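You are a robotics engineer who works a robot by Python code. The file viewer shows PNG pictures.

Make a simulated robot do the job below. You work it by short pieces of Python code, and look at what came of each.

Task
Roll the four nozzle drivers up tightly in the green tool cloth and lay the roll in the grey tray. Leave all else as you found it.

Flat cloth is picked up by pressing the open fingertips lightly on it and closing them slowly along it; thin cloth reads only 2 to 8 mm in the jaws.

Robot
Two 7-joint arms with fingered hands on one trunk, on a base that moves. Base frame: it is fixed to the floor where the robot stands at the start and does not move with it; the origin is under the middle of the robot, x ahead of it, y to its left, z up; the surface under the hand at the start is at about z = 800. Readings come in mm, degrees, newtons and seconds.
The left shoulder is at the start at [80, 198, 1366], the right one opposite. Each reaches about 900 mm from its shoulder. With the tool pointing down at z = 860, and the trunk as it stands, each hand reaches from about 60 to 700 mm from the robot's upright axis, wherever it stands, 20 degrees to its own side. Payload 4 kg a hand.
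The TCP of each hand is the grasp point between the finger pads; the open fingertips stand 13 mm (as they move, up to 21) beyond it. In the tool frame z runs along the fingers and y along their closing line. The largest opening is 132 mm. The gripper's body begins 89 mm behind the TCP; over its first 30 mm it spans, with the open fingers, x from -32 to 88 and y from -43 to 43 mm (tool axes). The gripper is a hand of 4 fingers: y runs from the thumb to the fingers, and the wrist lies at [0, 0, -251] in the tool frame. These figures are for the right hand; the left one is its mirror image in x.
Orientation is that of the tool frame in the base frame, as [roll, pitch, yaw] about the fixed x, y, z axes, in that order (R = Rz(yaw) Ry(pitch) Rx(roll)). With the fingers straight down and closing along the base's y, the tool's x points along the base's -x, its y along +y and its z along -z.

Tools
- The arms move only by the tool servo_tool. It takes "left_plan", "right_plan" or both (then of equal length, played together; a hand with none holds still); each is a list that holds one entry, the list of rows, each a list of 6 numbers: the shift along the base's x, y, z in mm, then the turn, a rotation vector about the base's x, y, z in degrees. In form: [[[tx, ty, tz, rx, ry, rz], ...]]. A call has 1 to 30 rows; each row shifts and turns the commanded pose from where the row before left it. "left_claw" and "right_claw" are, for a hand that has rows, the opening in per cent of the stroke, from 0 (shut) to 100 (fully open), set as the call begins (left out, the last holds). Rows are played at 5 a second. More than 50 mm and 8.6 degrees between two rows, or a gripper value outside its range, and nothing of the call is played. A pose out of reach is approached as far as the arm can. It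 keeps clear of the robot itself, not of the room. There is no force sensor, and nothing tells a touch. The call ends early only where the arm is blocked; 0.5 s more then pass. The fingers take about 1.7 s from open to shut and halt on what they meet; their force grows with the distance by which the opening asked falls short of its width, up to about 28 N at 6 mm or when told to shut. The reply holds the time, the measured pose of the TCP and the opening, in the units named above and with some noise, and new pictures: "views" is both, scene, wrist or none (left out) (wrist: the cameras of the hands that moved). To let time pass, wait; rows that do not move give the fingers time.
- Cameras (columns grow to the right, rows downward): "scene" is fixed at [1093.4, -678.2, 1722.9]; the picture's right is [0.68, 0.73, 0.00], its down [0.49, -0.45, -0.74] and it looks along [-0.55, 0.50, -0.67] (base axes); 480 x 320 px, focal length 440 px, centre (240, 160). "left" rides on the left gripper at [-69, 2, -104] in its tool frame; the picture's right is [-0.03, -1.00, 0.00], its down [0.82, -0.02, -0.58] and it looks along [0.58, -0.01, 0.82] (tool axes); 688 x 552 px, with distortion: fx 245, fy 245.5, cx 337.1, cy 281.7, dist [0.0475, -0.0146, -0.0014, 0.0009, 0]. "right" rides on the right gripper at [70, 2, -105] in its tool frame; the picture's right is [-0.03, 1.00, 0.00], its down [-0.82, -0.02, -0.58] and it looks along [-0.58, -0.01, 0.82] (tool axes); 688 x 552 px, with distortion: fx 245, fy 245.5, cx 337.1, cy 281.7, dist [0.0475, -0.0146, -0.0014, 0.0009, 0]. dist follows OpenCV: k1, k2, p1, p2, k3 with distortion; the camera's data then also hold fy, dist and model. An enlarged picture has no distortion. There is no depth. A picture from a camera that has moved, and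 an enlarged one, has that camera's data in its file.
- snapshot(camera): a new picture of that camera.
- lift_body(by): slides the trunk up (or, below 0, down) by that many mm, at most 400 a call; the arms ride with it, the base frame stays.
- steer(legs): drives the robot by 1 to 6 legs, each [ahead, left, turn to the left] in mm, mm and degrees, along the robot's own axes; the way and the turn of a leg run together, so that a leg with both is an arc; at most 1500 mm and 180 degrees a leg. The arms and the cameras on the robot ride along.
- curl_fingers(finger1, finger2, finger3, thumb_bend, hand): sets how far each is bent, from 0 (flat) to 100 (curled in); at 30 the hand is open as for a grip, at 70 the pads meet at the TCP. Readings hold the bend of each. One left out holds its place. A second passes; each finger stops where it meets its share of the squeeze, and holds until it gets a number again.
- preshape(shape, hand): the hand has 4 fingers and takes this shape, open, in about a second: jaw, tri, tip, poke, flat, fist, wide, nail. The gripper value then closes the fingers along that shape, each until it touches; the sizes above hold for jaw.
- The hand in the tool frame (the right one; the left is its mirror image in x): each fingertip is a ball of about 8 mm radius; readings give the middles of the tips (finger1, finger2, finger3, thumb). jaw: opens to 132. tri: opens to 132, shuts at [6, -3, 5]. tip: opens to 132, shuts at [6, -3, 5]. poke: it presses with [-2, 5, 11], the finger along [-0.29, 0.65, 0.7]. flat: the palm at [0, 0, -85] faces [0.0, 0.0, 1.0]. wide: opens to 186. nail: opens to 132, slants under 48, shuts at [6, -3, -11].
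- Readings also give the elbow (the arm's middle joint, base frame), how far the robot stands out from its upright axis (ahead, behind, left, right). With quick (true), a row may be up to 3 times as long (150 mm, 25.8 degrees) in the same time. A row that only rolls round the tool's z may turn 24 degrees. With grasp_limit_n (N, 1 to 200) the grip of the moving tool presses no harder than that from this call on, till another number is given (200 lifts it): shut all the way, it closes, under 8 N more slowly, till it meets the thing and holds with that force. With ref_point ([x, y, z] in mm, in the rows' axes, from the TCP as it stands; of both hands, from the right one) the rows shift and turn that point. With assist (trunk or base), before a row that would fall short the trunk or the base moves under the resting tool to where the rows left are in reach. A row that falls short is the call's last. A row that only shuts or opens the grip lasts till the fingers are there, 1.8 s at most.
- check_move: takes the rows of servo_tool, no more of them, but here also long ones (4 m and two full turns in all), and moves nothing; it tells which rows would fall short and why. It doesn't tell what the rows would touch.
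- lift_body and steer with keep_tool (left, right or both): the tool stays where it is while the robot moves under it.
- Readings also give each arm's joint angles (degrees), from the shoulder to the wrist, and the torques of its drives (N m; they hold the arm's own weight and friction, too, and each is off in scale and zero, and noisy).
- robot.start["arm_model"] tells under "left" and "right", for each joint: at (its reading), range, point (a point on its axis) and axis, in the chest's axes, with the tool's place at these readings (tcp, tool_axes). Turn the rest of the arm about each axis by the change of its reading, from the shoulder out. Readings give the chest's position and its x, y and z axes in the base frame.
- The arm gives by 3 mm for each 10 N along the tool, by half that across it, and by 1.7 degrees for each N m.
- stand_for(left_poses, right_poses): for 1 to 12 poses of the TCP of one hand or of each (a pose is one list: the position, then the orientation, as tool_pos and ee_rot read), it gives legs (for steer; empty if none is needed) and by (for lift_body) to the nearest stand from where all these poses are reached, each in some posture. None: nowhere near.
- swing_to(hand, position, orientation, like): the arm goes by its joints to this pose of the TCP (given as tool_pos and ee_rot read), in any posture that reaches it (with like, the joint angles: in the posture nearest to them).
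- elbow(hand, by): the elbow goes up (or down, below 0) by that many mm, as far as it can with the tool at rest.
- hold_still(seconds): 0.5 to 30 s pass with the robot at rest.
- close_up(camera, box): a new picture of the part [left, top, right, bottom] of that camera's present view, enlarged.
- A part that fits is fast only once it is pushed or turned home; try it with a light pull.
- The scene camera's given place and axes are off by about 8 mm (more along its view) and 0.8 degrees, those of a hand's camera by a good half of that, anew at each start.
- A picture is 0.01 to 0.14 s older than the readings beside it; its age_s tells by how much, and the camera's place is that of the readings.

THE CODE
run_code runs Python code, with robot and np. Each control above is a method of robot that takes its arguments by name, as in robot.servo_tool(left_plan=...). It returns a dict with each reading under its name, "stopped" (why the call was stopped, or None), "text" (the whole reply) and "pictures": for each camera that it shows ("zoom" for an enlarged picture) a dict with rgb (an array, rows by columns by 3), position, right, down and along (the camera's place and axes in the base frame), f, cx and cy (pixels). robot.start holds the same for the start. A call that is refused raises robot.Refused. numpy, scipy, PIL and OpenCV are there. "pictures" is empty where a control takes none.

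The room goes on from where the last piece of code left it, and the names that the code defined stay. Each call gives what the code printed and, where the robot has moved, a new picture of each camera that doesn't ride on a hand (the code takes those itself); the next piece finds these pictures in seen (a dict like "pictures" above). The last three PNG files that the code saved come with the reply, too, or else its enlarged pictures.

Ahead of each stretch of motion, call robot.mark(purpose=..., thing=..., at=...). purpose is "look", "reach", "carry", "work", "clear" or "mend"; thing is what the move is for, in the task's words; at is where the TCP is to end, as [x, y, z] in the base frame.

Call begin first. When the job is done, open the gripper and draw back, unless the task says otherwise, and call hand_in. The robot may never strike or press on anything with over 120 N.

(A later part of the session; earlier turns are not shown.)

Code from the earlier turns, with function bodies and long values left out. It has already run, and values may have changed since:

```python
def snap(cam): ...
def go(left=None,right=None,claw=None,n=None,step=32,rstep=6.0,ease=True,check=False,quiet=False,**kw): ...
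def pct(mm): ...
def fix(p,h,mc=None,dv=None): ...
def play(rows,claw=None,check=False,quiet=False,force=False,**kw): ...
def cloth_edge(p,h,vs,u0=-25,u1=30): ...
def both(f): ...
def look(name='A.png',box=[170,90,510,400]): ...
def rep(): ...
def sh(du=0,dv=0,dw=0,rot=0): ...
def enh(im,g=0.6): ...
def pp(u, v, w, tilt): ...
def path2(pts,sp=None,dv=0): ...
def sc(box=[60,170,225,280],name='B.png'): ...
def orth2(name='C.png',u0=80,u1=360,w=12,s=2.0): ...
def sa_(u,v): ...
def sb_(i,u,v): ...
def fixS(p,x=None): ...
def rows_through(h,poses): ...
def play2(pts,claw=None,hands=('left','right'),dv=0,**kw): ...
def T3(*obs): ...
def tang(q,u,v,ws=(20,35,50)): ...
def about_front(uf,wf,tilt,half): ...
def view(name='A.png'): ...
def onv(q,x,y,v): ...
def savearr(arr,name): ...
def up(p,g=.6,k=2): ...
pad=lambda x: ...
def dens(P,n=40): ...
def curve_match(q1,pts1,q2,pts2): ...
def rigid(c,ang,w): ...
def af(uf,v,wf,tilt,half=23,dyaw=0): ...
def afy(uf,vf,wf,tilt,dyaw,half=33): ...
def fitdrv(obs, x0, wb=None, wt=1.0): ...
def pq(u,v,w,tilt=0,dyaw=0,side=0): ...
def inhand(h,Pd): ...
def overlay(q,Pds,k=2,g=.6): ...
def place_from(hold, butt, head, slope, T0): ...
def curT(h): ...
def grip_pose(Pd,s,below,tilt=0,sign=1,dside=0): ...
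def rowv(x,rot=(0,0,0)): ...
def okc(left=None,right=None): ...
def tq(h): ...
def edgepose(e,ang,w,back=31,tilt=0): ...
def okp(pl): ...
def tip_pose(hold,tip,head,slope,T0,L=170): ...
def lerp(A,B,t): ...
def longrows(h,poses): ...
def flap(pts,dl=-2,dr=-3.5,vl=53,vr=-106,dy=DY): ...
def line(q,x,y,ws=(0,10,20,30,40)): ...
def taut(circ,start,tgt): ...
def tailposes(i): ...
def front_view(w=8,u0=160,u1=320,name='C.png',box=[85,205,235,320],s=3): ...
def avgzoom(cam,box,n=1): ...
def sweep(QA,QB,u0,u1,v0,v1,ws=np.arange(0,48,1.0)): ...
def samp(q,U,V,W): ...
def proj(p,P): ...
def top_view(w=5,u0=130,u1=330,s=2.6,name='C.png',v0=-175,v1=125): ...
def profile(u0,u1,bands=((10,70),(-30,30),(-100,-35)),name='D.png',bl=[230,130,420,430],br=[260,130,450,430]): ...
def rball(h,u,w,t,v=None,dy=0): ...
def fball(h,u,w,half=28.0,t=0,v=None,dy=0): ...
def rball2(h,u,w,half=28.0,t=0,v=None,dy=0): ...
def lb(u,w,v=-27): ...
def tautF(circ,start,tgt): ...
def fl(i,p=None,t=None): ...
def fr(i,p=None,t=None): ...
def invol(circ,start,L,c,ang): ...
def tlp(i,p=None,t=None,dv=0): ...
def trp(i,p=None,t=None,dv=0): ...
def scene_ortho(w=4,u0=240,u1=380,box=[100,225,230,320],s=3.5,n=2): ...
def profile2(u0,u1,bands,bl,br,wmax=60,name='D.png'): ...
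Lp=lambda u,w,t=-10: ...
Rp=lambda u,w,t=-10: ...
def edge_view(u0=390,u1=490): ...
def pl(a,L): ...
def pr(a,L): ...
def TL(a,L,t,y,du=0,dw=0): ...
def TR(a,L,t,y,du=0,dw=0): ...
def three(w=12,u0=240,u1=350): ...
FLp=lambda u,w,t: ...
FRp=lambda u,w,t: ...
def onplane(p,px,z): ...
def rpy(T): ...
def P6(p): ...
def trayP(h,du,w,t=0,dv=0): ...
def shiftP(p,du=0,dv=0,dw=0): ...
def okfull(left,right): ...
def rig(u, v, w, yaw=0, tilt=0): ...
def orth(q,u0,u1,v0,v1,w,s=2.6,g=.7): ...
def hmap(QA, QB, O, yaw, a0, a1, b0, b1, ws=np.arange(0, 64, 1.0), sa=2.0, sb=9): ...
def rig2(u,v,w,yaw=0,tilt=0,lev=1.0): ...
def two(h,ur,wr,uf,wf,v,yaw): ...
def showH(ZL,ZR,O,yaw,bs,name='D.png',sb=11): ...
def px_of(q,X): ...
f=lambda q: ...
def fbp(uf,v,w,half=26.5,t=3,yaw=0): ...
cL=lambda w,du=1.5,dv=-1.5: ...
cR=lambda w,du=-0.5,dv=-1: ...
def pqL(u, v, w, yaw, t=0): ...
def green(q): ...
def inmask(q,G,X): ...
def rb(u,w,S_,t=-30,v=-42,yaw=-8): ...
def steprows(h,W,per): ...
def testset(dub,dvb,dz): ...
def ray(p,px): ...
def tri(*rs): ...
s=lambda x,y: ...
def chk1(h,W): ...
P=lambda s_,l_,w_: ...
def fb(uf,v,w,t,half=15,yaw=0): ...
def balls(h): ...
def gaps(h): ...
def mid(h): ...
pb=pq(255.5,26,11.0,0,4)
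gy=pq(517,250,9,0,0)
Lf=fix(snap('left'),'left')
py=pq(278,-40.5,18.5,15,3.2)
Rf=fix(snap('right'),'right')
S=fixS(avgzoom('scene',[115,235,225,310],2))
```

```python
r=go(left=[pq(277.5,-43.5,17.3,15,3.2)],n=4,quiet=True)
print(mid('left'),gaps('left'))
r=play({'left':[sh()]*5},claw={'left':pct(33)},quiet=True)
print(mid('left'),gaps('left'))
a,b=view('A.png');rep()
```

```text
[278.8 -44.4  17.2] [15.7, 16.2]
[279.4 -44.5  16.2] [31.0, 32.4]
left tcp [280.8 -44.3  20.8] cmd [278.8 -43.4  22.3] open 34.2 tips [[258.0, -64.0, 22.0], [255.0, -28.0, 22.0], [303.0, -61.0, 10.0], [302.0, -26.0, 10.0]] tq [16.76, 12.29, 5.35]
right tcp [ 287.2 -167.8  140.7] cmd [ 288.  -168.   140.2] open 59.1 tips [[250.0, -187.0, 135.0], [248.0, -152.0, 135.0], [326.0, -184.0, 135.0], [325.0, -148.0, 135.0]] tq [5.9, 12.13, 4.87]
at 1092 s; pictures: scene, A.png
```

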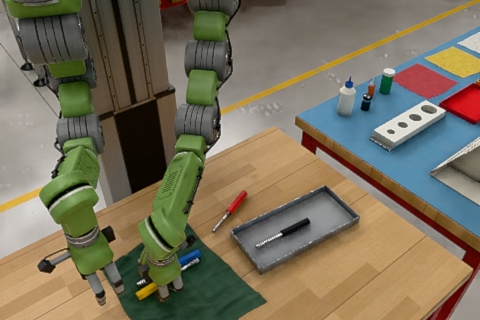

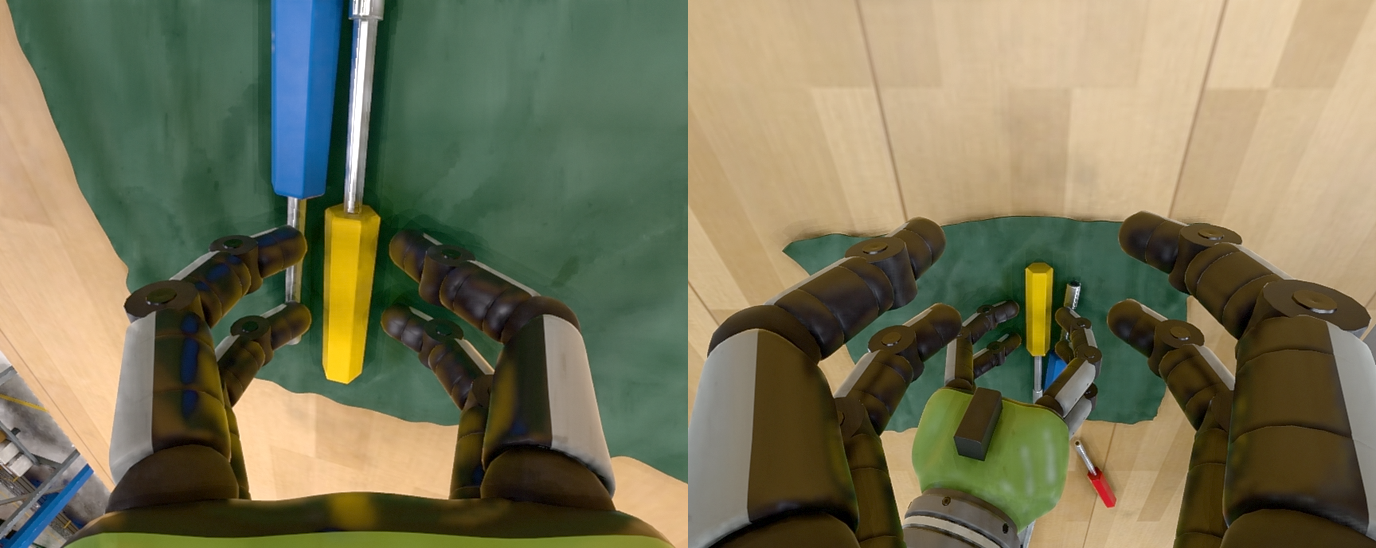

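```python
Lf=fix(snap('left'),'left');Rf=fix(avgzoom('right',[290,230,410,390],2),'right');S=fixS(avgzoom('scene',[115,235,225,310],2))
savearr(np.vstack([orth(q,225,315,-145,135,10,4) for q in (Lf,Rf,S)]),'C.png')
```

```text
at 1092 s; pictures: C.png
```

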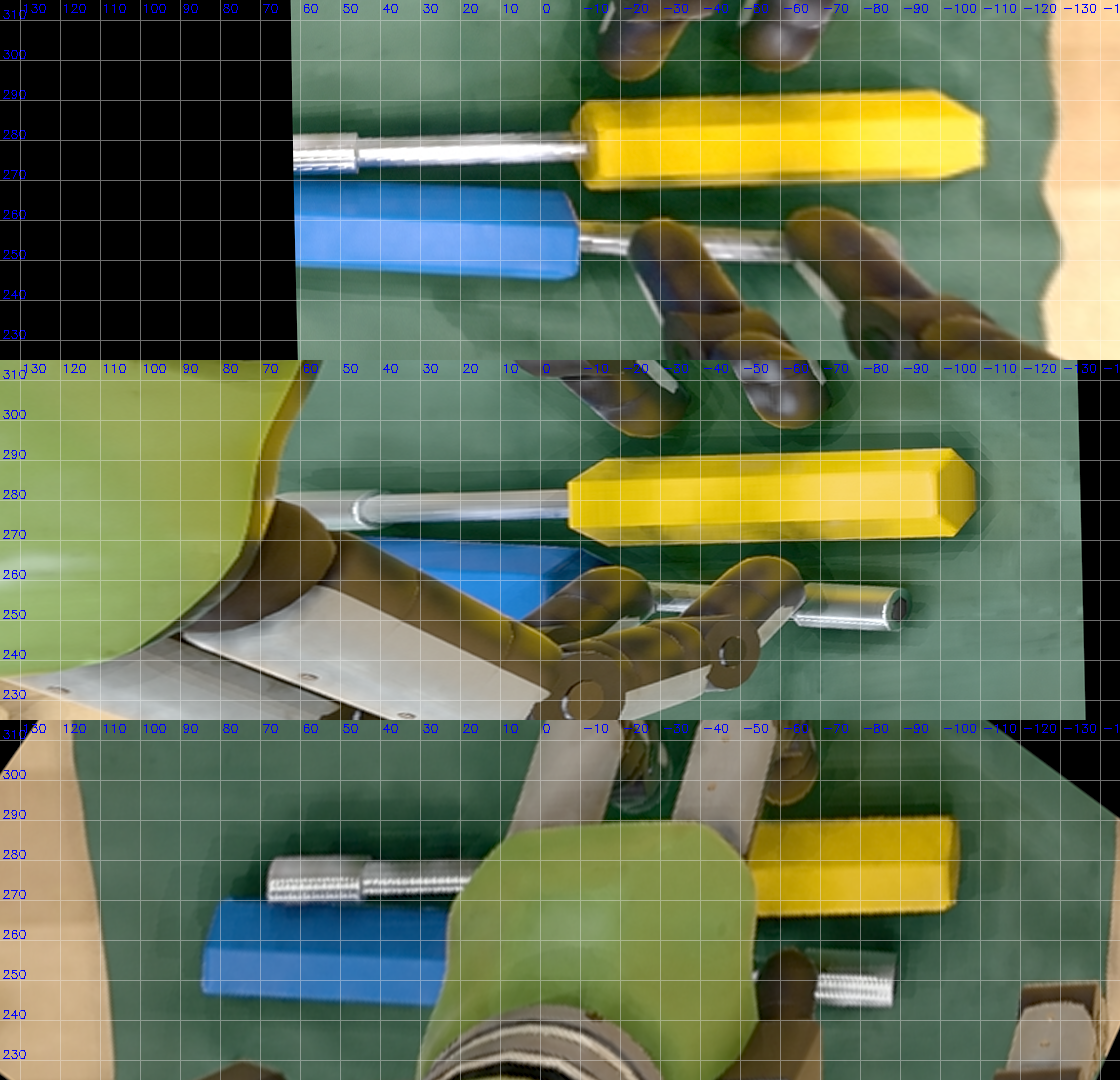

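```python
robot.mark(purpose='work',thing='blue and yellow nozzle drivers, close up',at=[float(x) for x in pq(275,-45,12,0,3)[0]])
r=go(left=[pq(276,-44,24,8,3),pq(275,-45,22,0,3)],claw={'left':pct(60)},n=4,quiet=True)
r=go(left=[pq(275,-45,11.8,0,3)],n=2,quiet=True)
print(np.round(balls('left'),0).tolist())
r=play({'left':[sh()]*4},claw={'left':pct(35)},quiet=True,grasp_limit_n=6)
print(np.round(balls('left'),0).tolist())
a,b=view('A.png')
Lf=fix(snap('left'),'left');Rf=fix(avgzoom('right',[290,230,410,390],2),'right');S=fixS(avgzoom('scene',[115,235,225,310],2))
savearr(np.vstack([orth(q,225,315,-145,135,10,4) for q in (Lf,Rf,S)]),'C.png')
```

```text
[[238.0, -28.0, 12.0], [239.0, -63.0, 12.0], [315.0, -59.0, 11.0], [313.0, -24.0, 13.0]]
[[249.0, -27.0, 12.0], [251.0, -63.0, 11.0], [303.0, -60.0, 11.0], [301.0, -24.0, 12.0]]
at 1095 s; pictures: scene, A.png, C.png
```

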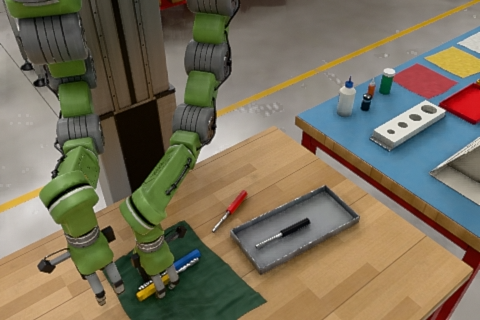

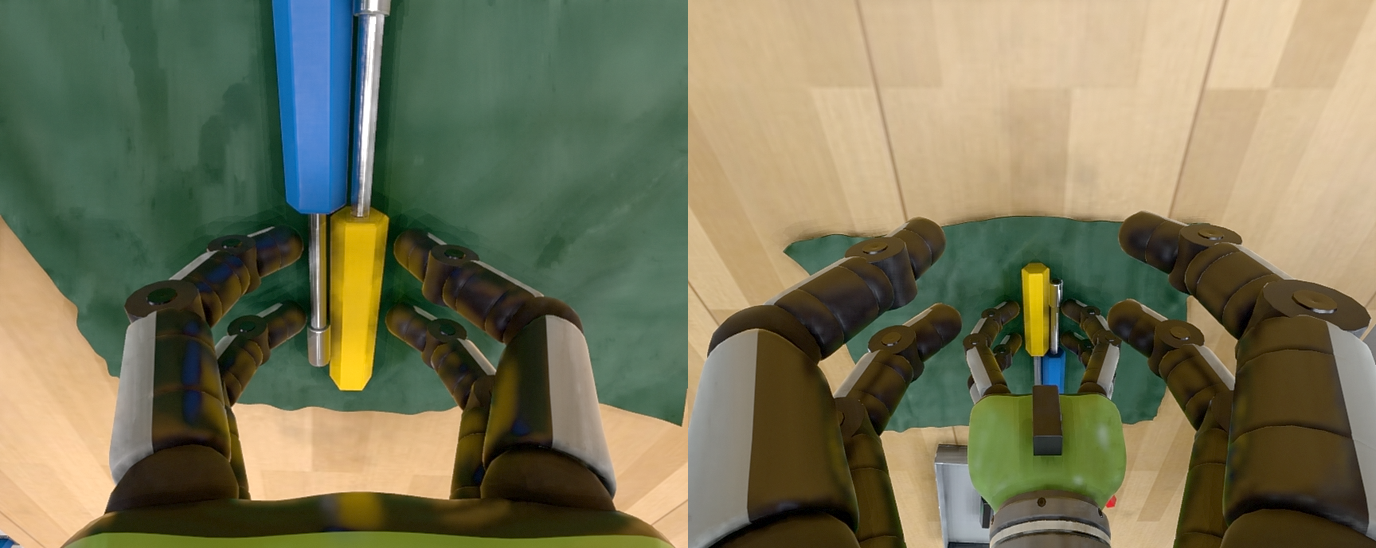

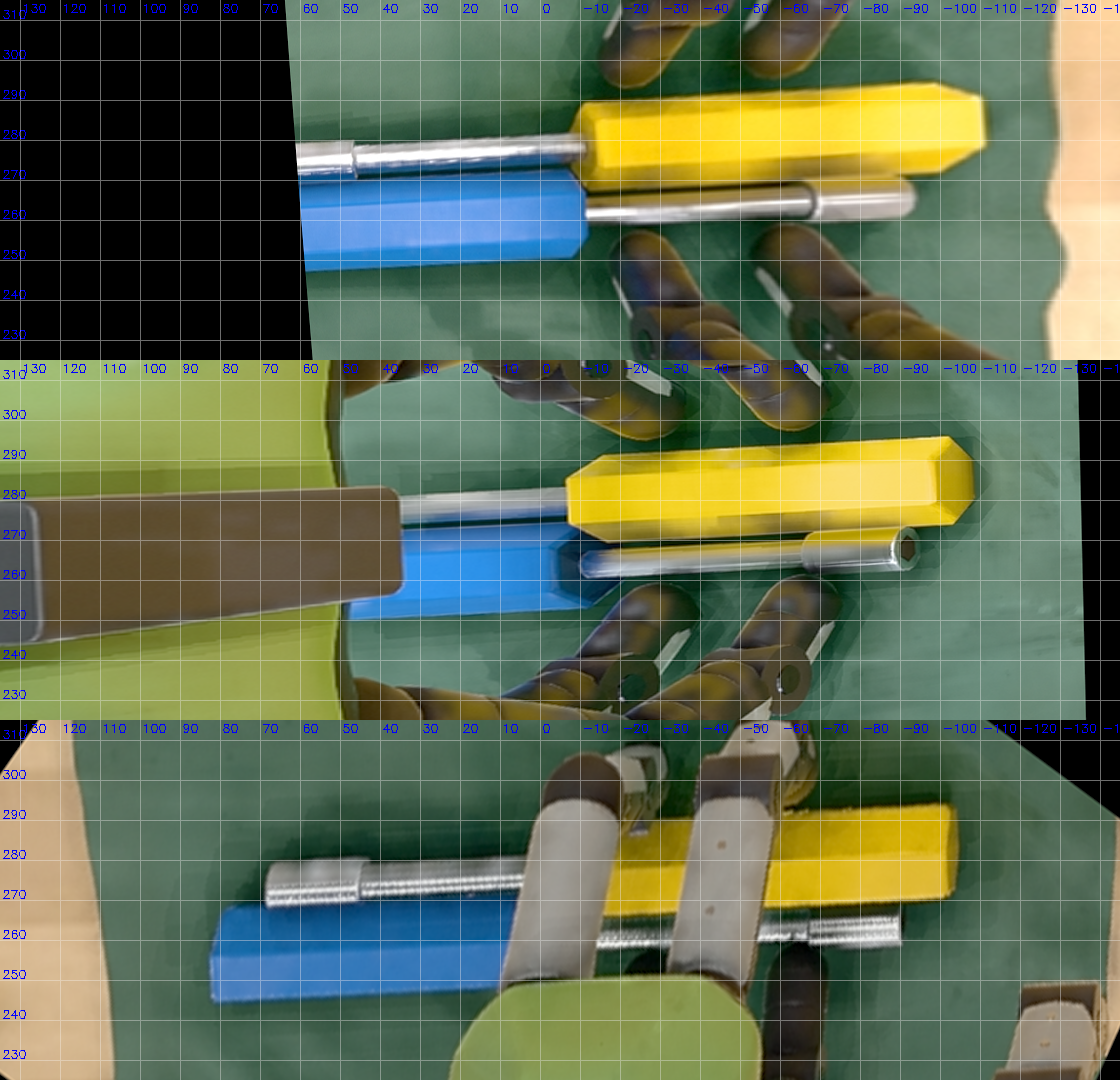

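```python
r=play({'left':[sh()]*2},claw={'left':pct(46)},quiet=True)
gr_=pq(178,253,9,0,22.4)
robot.mark(purpose='reach',thing='red nozzle driver',at=[float(x) for x in gr_[0]])
r=go(left=[pq(275,-43,50,0,3),pq(230,110,70,0,12)],n=9,quiet=True)
r=go(left=[pq(178,252,42,0,22.4)],claw={'left':pct(30)},n=7,quiet=True)
a,b=view('A.png');rep()
Lf=fix(snap('left'),'left');Rf=fix(avgzoom('right',[290,230,410,390],2),'right');S=fixS(avgzoom('scene',[115,235,225,310],2))
savearr(np.vstack([orth(Lf,135,240,115,335,9.5,4*280/220)]+[orth(q,235,305,-145,135,10,4) for q in (Rf,S)]),'C.png')
```

```text
left tcp [178.5 252.7  47.3] cmd [178.  252.   47.2] open 30.5 tips [[150.0, 260.0, 43.0], [164.0, 227.0, 42.0], [193.0, 277.0, 42.0], [207.0, 245.0, 43.0]] tq [1.78, 8.02, 5.85]
right tcp [ 288.3 -166.9  139.3] cmd [ 288.  -168.   140.2] open 59.1 tips [[252.0, -186.0, 134.0], [249.0, -151.0, 133.0], [324.0, -147.0, 134.0], [327.0, -183.0, 134.0]] tq [6.41, 12.36, 5.14]
at 1101 s; pictures: scene, A.png, C.png
```

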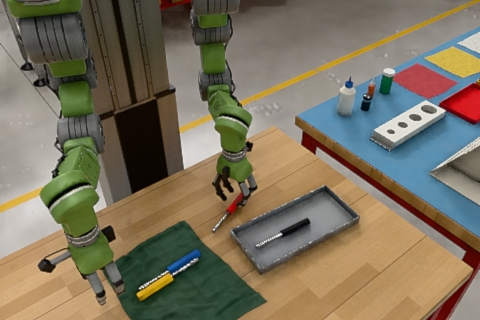

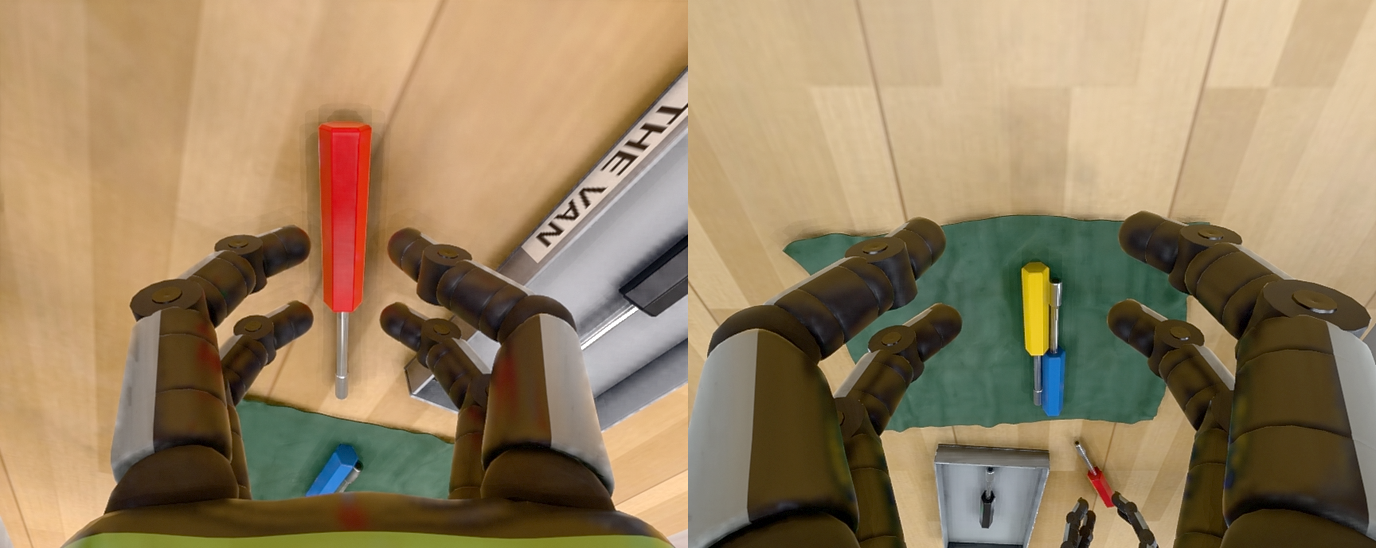

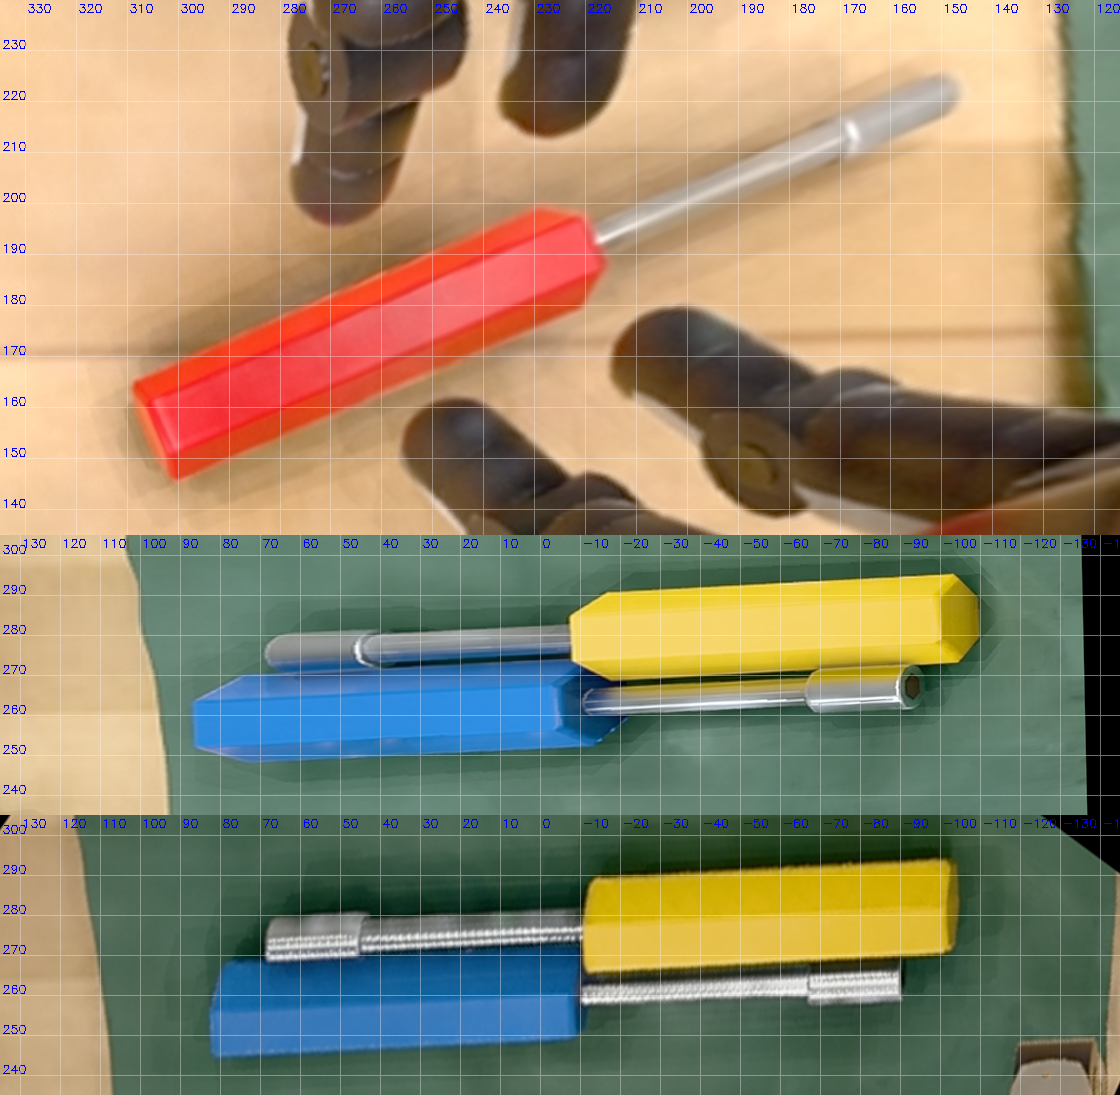

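```python
r=go(left=[pq(176.5,253,8.8,0,23.3)],n=4,quiet=True)
print(mid('left'))
r=play({'left':[sh()]*4},claw={'left':pct(12)},quiet=True,grasp_limit_n=15)
print(mid('left'),gaps('left'))
pr_=pq(299,27.5,17.3,15,3.1)
robot.mark(purpose='carry',thing='red nozzle driver',at=[float(x) for x in pr_[0]])
r=go(left=[pq(178,248,45,0,22),pq(235,135,60,6,12),pq(295,36,55,14,4),pq(299,27.5,36,15,3.1)],n=15,quiet=True)
print(mid('left'),gaps('left'))
a,b=view('A.png');rep()
Rf=fix(avgzoom('right',[290,230,410,390],2),'right');S=fixS(avgzoom('scene',[115,235,225,310],2))
savearr(np.vstack([orth(q,245,325,-145,135,36,4) for q in (Rf,S)]),'C.png')
```

```text
[178.4 250.7   9. ]
[176.8 251.7   9.1] [16.1, 16.3]
[300.   26.9  38.4] [16.1, 16.3]
left tcp [301.6  27.2  42.2] cmd [300.3  27.6  41. ] open 18.7 tips [[283.0, 45.0, 43.0], [286.0, 8.0, 43.0], [314.0, 46.0, 33.0], [317.0, 10.0, 34.0]] tq [14.88, 12.57, 5.5]
right tcp [ 289.4 -167.7  140.2] cmd [ 288.  -168.   140.2] open 59.1 tips [[253.0, -187.0, 135.0], [250.0, -152.0, 134.0], [328.0, -184.0, 135.0], [326.0, -148.0, 135.0]] tq [5.67, 12.56, 4.77]
at 1108 s; pictures: scene, A.png, C.png
```

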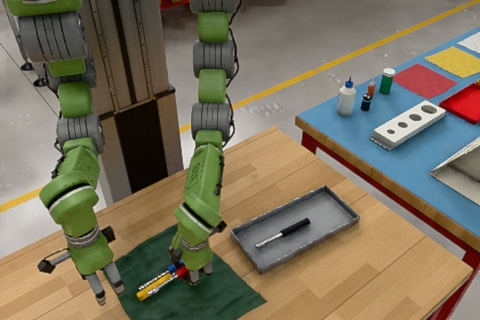

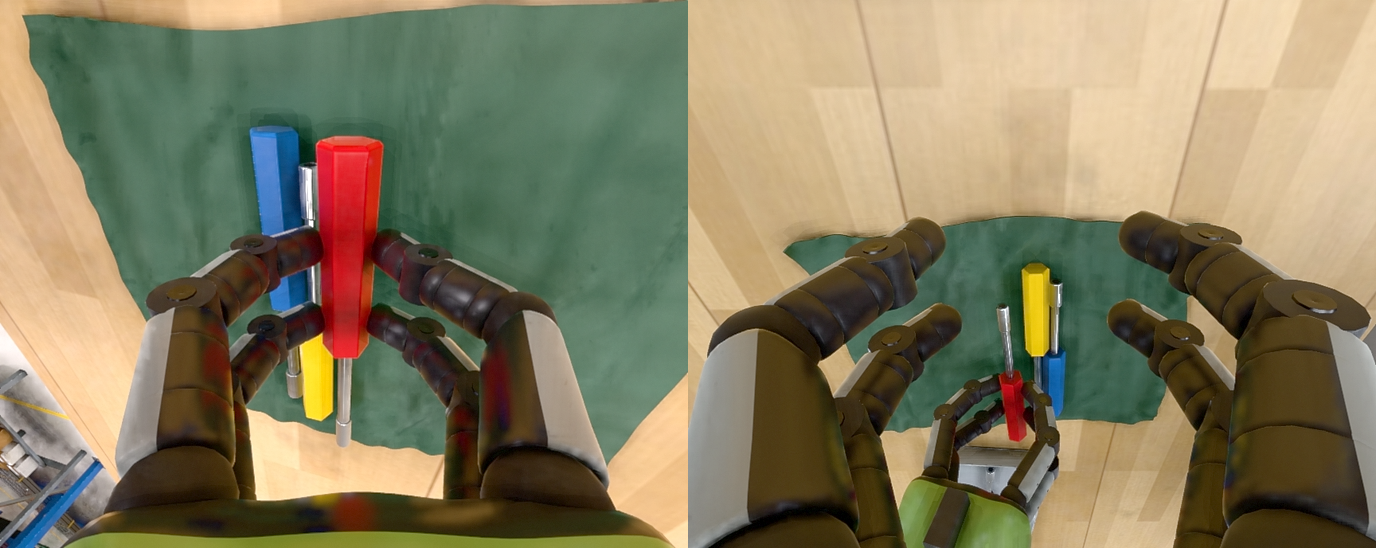

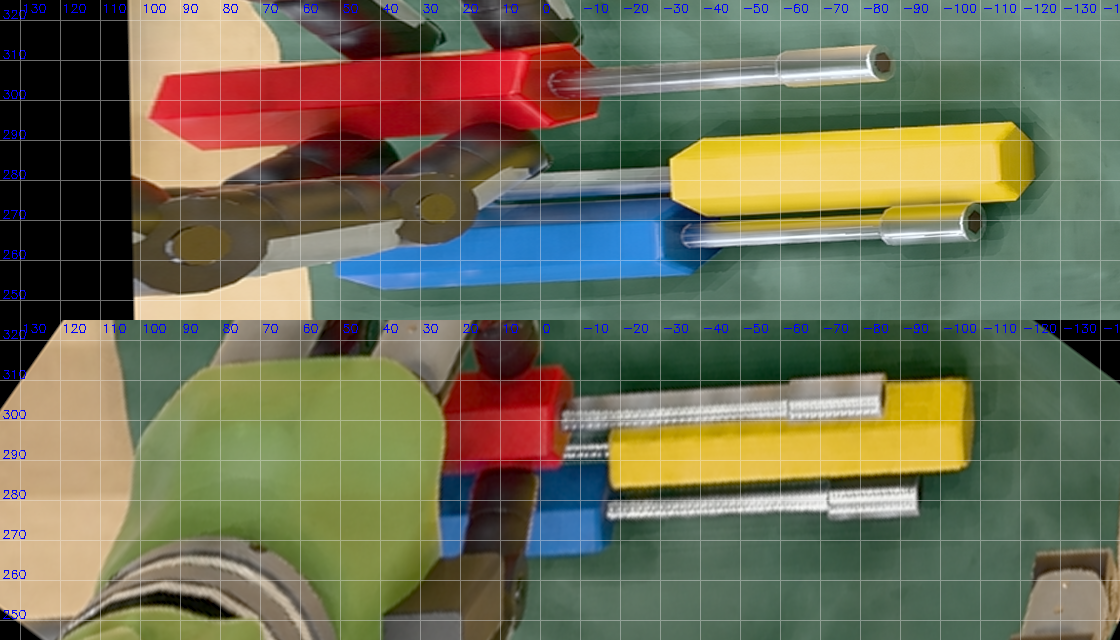

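```python
r=go(left=[pq(298.5,26.5,17.5,15,3.1)],n=4,quiet=True)
print(mid('left'),gaps('left'))
r=play({'left':[sh(0.5,0,0.5),sh(1.5,0,0.5),sh(1.5,0,0.3),sh(),sh()]},claw={'left':pct(31)},quiet=True)
print(mid('left'),gaps('left'))
a,b=view('A.png');rep()
Lf=fix(snap('left'),'left');Rf=fix(avgzoom('right',[290,230,410,390],2),'right');S=fixS(avgzoom('scene',[115,235,225,310],2))
savearr(np.vstack([orth(q,240,325,-145,135,10,4) for q in (Lf,Rf,S)]),'C.png')
```

```text
[298.4  25.3  17.9] [16.1, 16.3]
[302.7  26.4  17.7] [30.1, 29.5]
left tcp [303.9  26.5  22.6] cmd [303.3  26.6  23.8] open 31.4 tips [[281.0, 7.0, 23.0], [280.0, 43.0, 24.0], [324.0, 45.0, 11.0], [326.0, 10.0, 12.0]] tq [15.09, 12.17, 5.51]
right tcp [ 289.3 -167.5  140.3] cmd [ 288.  -168.   140.2] open 59.1 tips [[253.0, -187.0, 135.0], [250.0, -152.0, 134.0], [328.0, -184.0, 135.0], [326.0, -147.0, 136.0]] tq [5.7, 11.94, 5.24]
at 1111 s; pictures: scene, A.png, C.png
```

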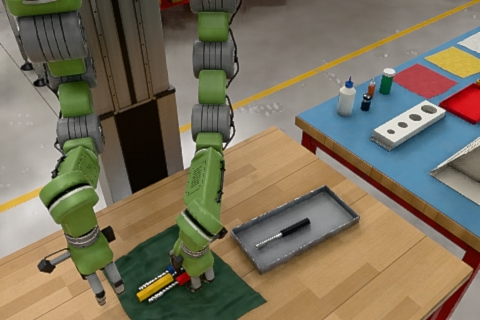

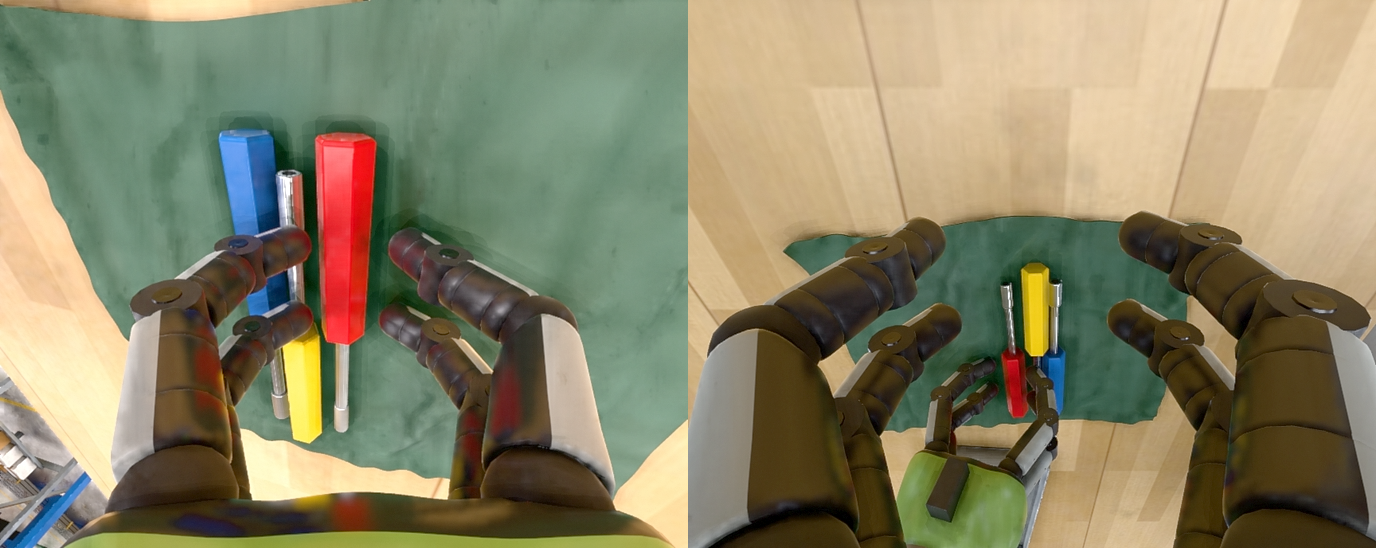

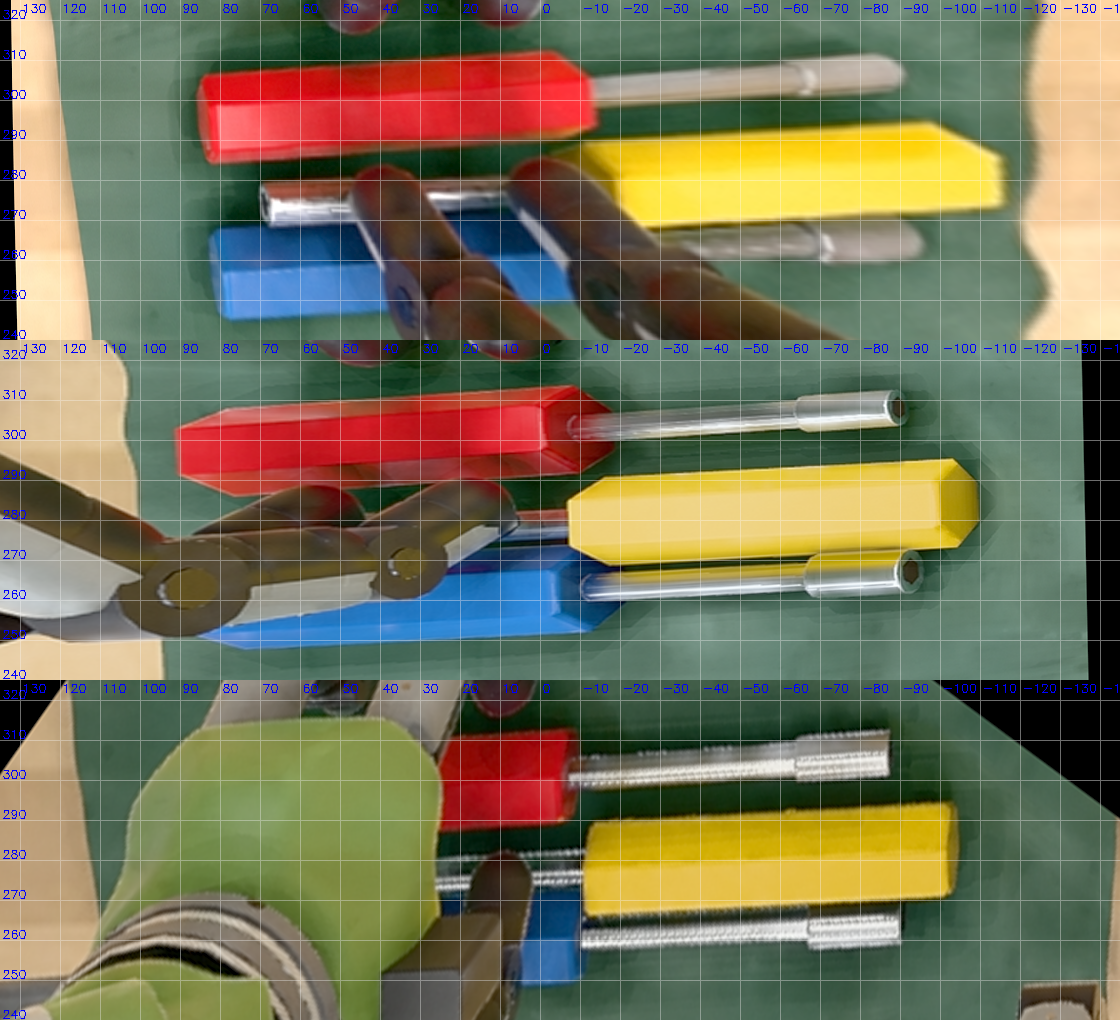

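```python
robot.mark(purpose='work',thing='red nozzle driver, close up',at=[float(x) for x in fb(311,27,11,28,23,3.1)[0]])
r=go(left=[fb(323,28,11,28,23,3.1)],n=3,quiet=True)
print(np.round(balls('left'),1).tolist())
r=go(left=[fb(310.5,27.3,11,28,23,3.1)],n=4,quiet=True)
print(np.round(balls('left'),1).tolist())
a,b=view('A.png')
Lf=fix(snap('left'),'left');Rf=fix(avgzoom('right',[290,230,410,390],2),'right');S=fixS(avgzoom('scene',[115,235,225,310],2))
savearr(np.vstack([orth(q,240,325,-145,135,10,4) for q in (Lf,Rf,S)]),'C.png')
```

```text
[[284.9, 42.6, 34.7], [285.9, 6.7, 34.1], [327.0, 8.7, 13.1], [324.6, 44.5, 12.5]]
[[271.6, 44.3, 32.1], [272.6, 8.4, 31.5], [313.7, 10.4, 10.6], [313.0, 46.1, 10.1]]
at 1113 s; pictures: scene, A.png, C.png
```

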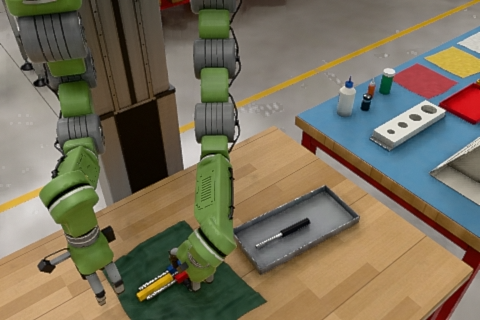

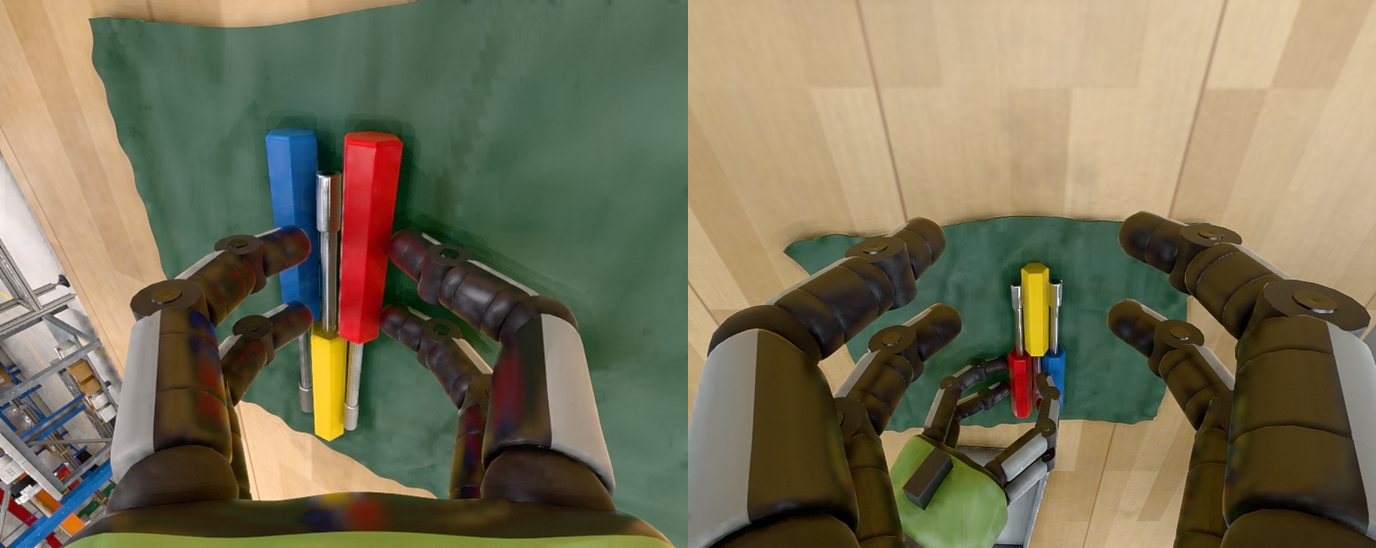

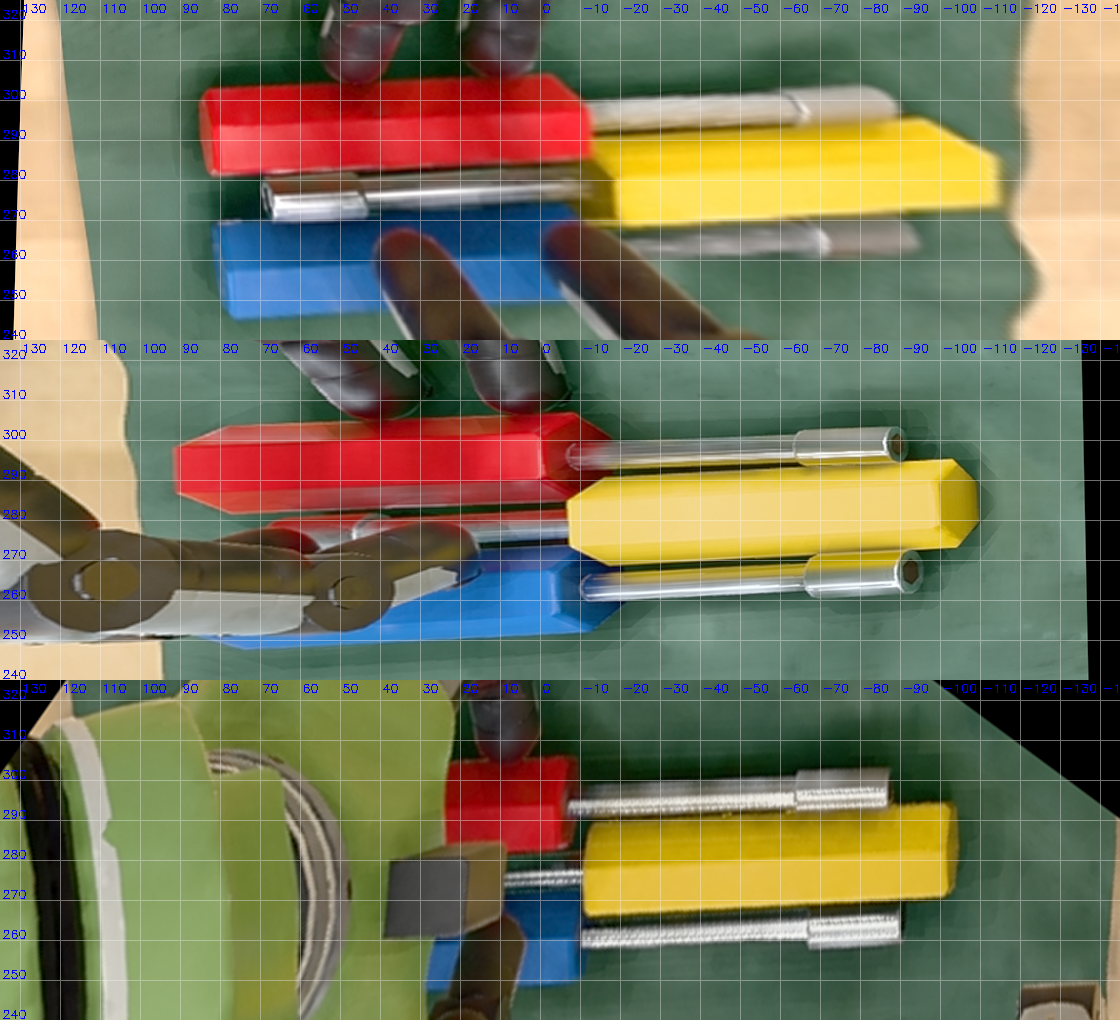

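```python
gk=pq(338,325,12,0,-5)
robot.mark(purpose='reach',thing='black nozzle driver',at=[float(x) for x in gk[0]])
r=go(left=[fb(318,28,20,26,23,3.1),pq(305,45,62,16,3),pq(325,200,78,4,-2),pq(338,325,52,0,-5)],claw={'left':pct(30)},n=16,quiet=True)
a,b=view('A.png');rep()
Lf=fix(snap('left'),'left');Rf=fix(avgzoom('right',[290,230,410,390],2),'right');S=fixS(avgzoom('scene',[115,235,225,310],2))
savearr(np.vstack([orth(Lf,300,380,160,440,12.5,4)]+[orth(q,240,315,-145,135,10,4) for q in (Rf,S)]),'C.png')
```

```text
left tcp [337.7 327.3  56.4] cmd [338.  325.   57.2] open 30.4 tips [[313.0, 311.0, 51.0], [317.0, 347.0, 52.0], [359.0, 307.0, 52.0], [362.0, 343.0, 52.0]] tq [8.78, 11.71, 5.78]
right tcp [ 287.7 -166.8  140.1] cmd [ 288.  -168.   140.2] open 59.1 tips [[251.0, -186.0, 135.0], [248.0, -151.0, 134.0], [324.0, -147.0, 135.0], [326.0, -183.0, 135.0]] tq [6.14, 11.64, 5.07]
at 1117 s; pictures: scene, A.png, C.png
```

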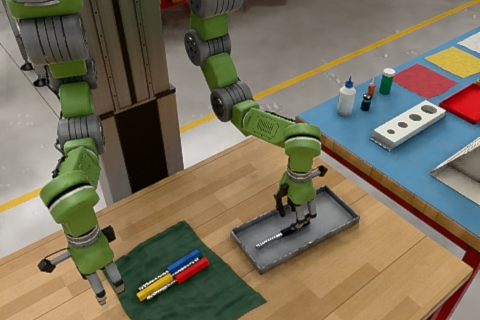

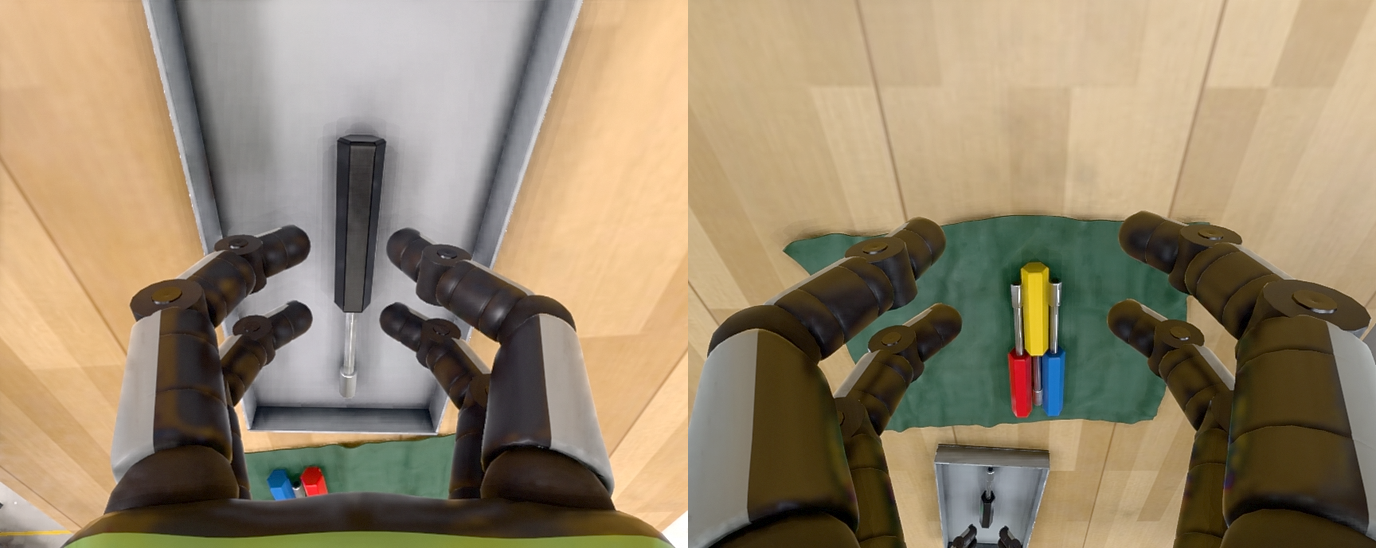

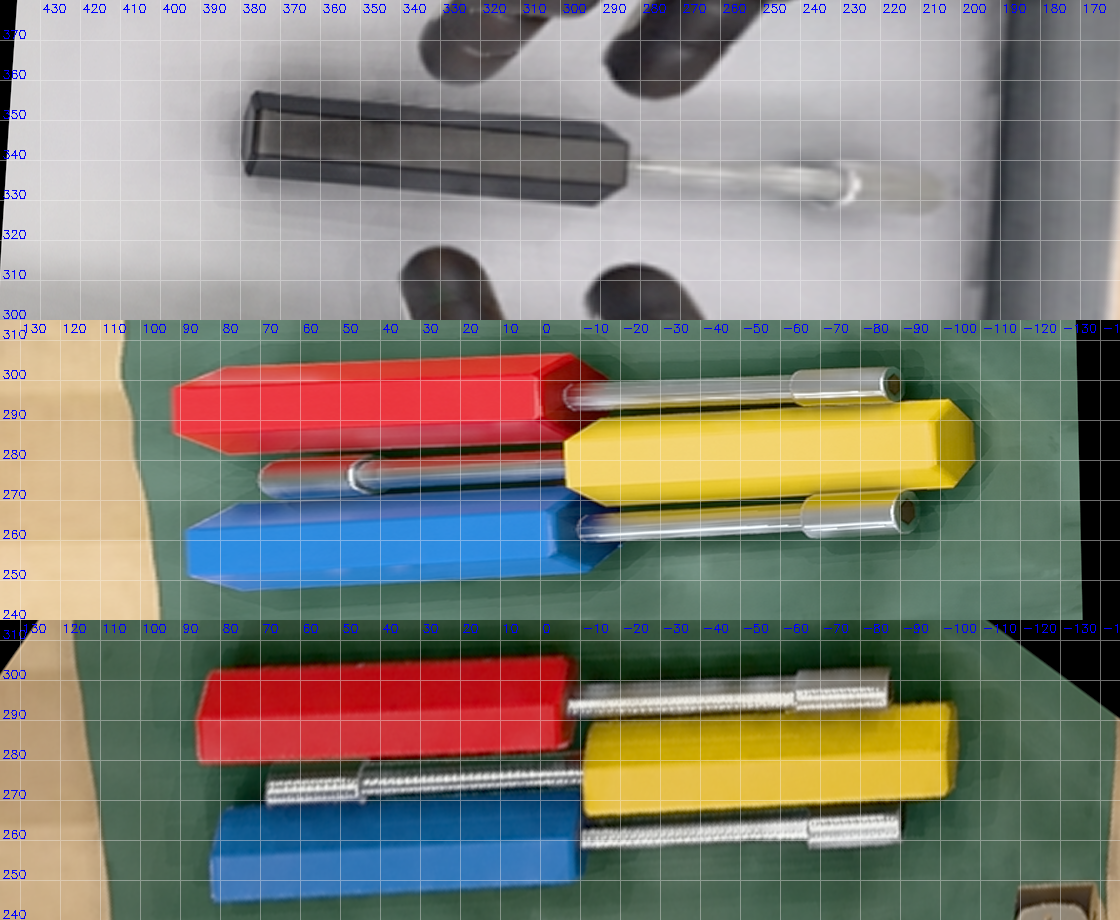

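```python
r=go(left=[pq(341.8,320.5,12.0,0,-4.8)],n=5,quiet=True)
print(mid('left'))
r=play({'left':[sh()]*4},claw={'left':pct(12)},quiet=True,grasp_limit_n=15)
print(mid('left'),gaps('left'))
r=go(left=[pq(341,319,42,0,-4.8)],n=4,quiet=True)
a,b=view('A.png');print(mid('left'),gaps('left'))
```

```text
[342.9 322.5  11.9]
[343.3 321.2  14. ] [17.1, 16.2]
[344.4 317.   42.5] [17.1, 16.2]
at 1121 s; pictures: scene, A.png
```

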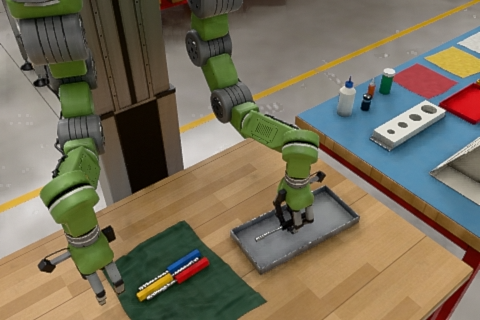

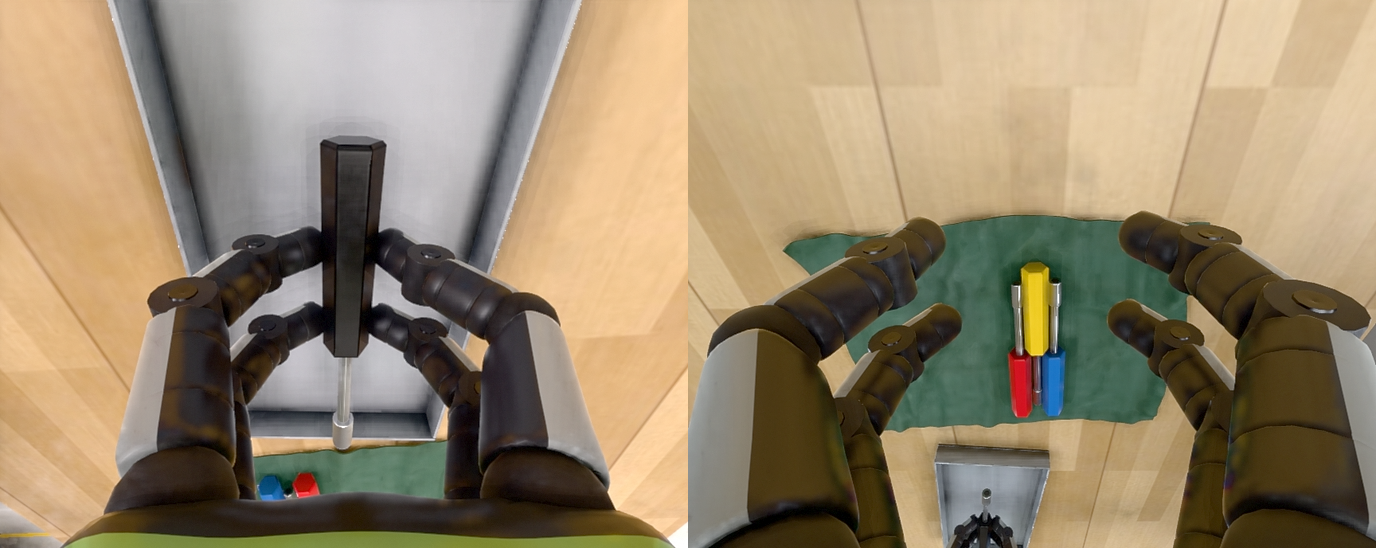

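```python
pk=pq(275.5,29,29.5,0,2.8)
robot.mark(purpose='carry',thing='black nozzle driver',at=[float(x) for x in pk[0]])
r=go(left=[pq(335,295,60,0,-4),pq(300,140,62,0,0),pq(277,40,55,0,2.5),pq(275.5,29,42,0,2.8)],n=14,quiet=True)
print(mid('left'),gaps('left'))
a,b=view('A.png')
Rf=fix(avgzoom('right',[290,230,410,390],2),'right');S=fixS(avgzoom('scene',[115,235,225,310],2))
savearr(np.vstack([orth(q,240,315,-145,135,mid('left')[2],4) for q in (Rf,S)]),'C.png')
```

```text
[279.   29.5  41.2] [17.1, 16.2]
at 1125 s; pictures: scene, A.png, C.png
```

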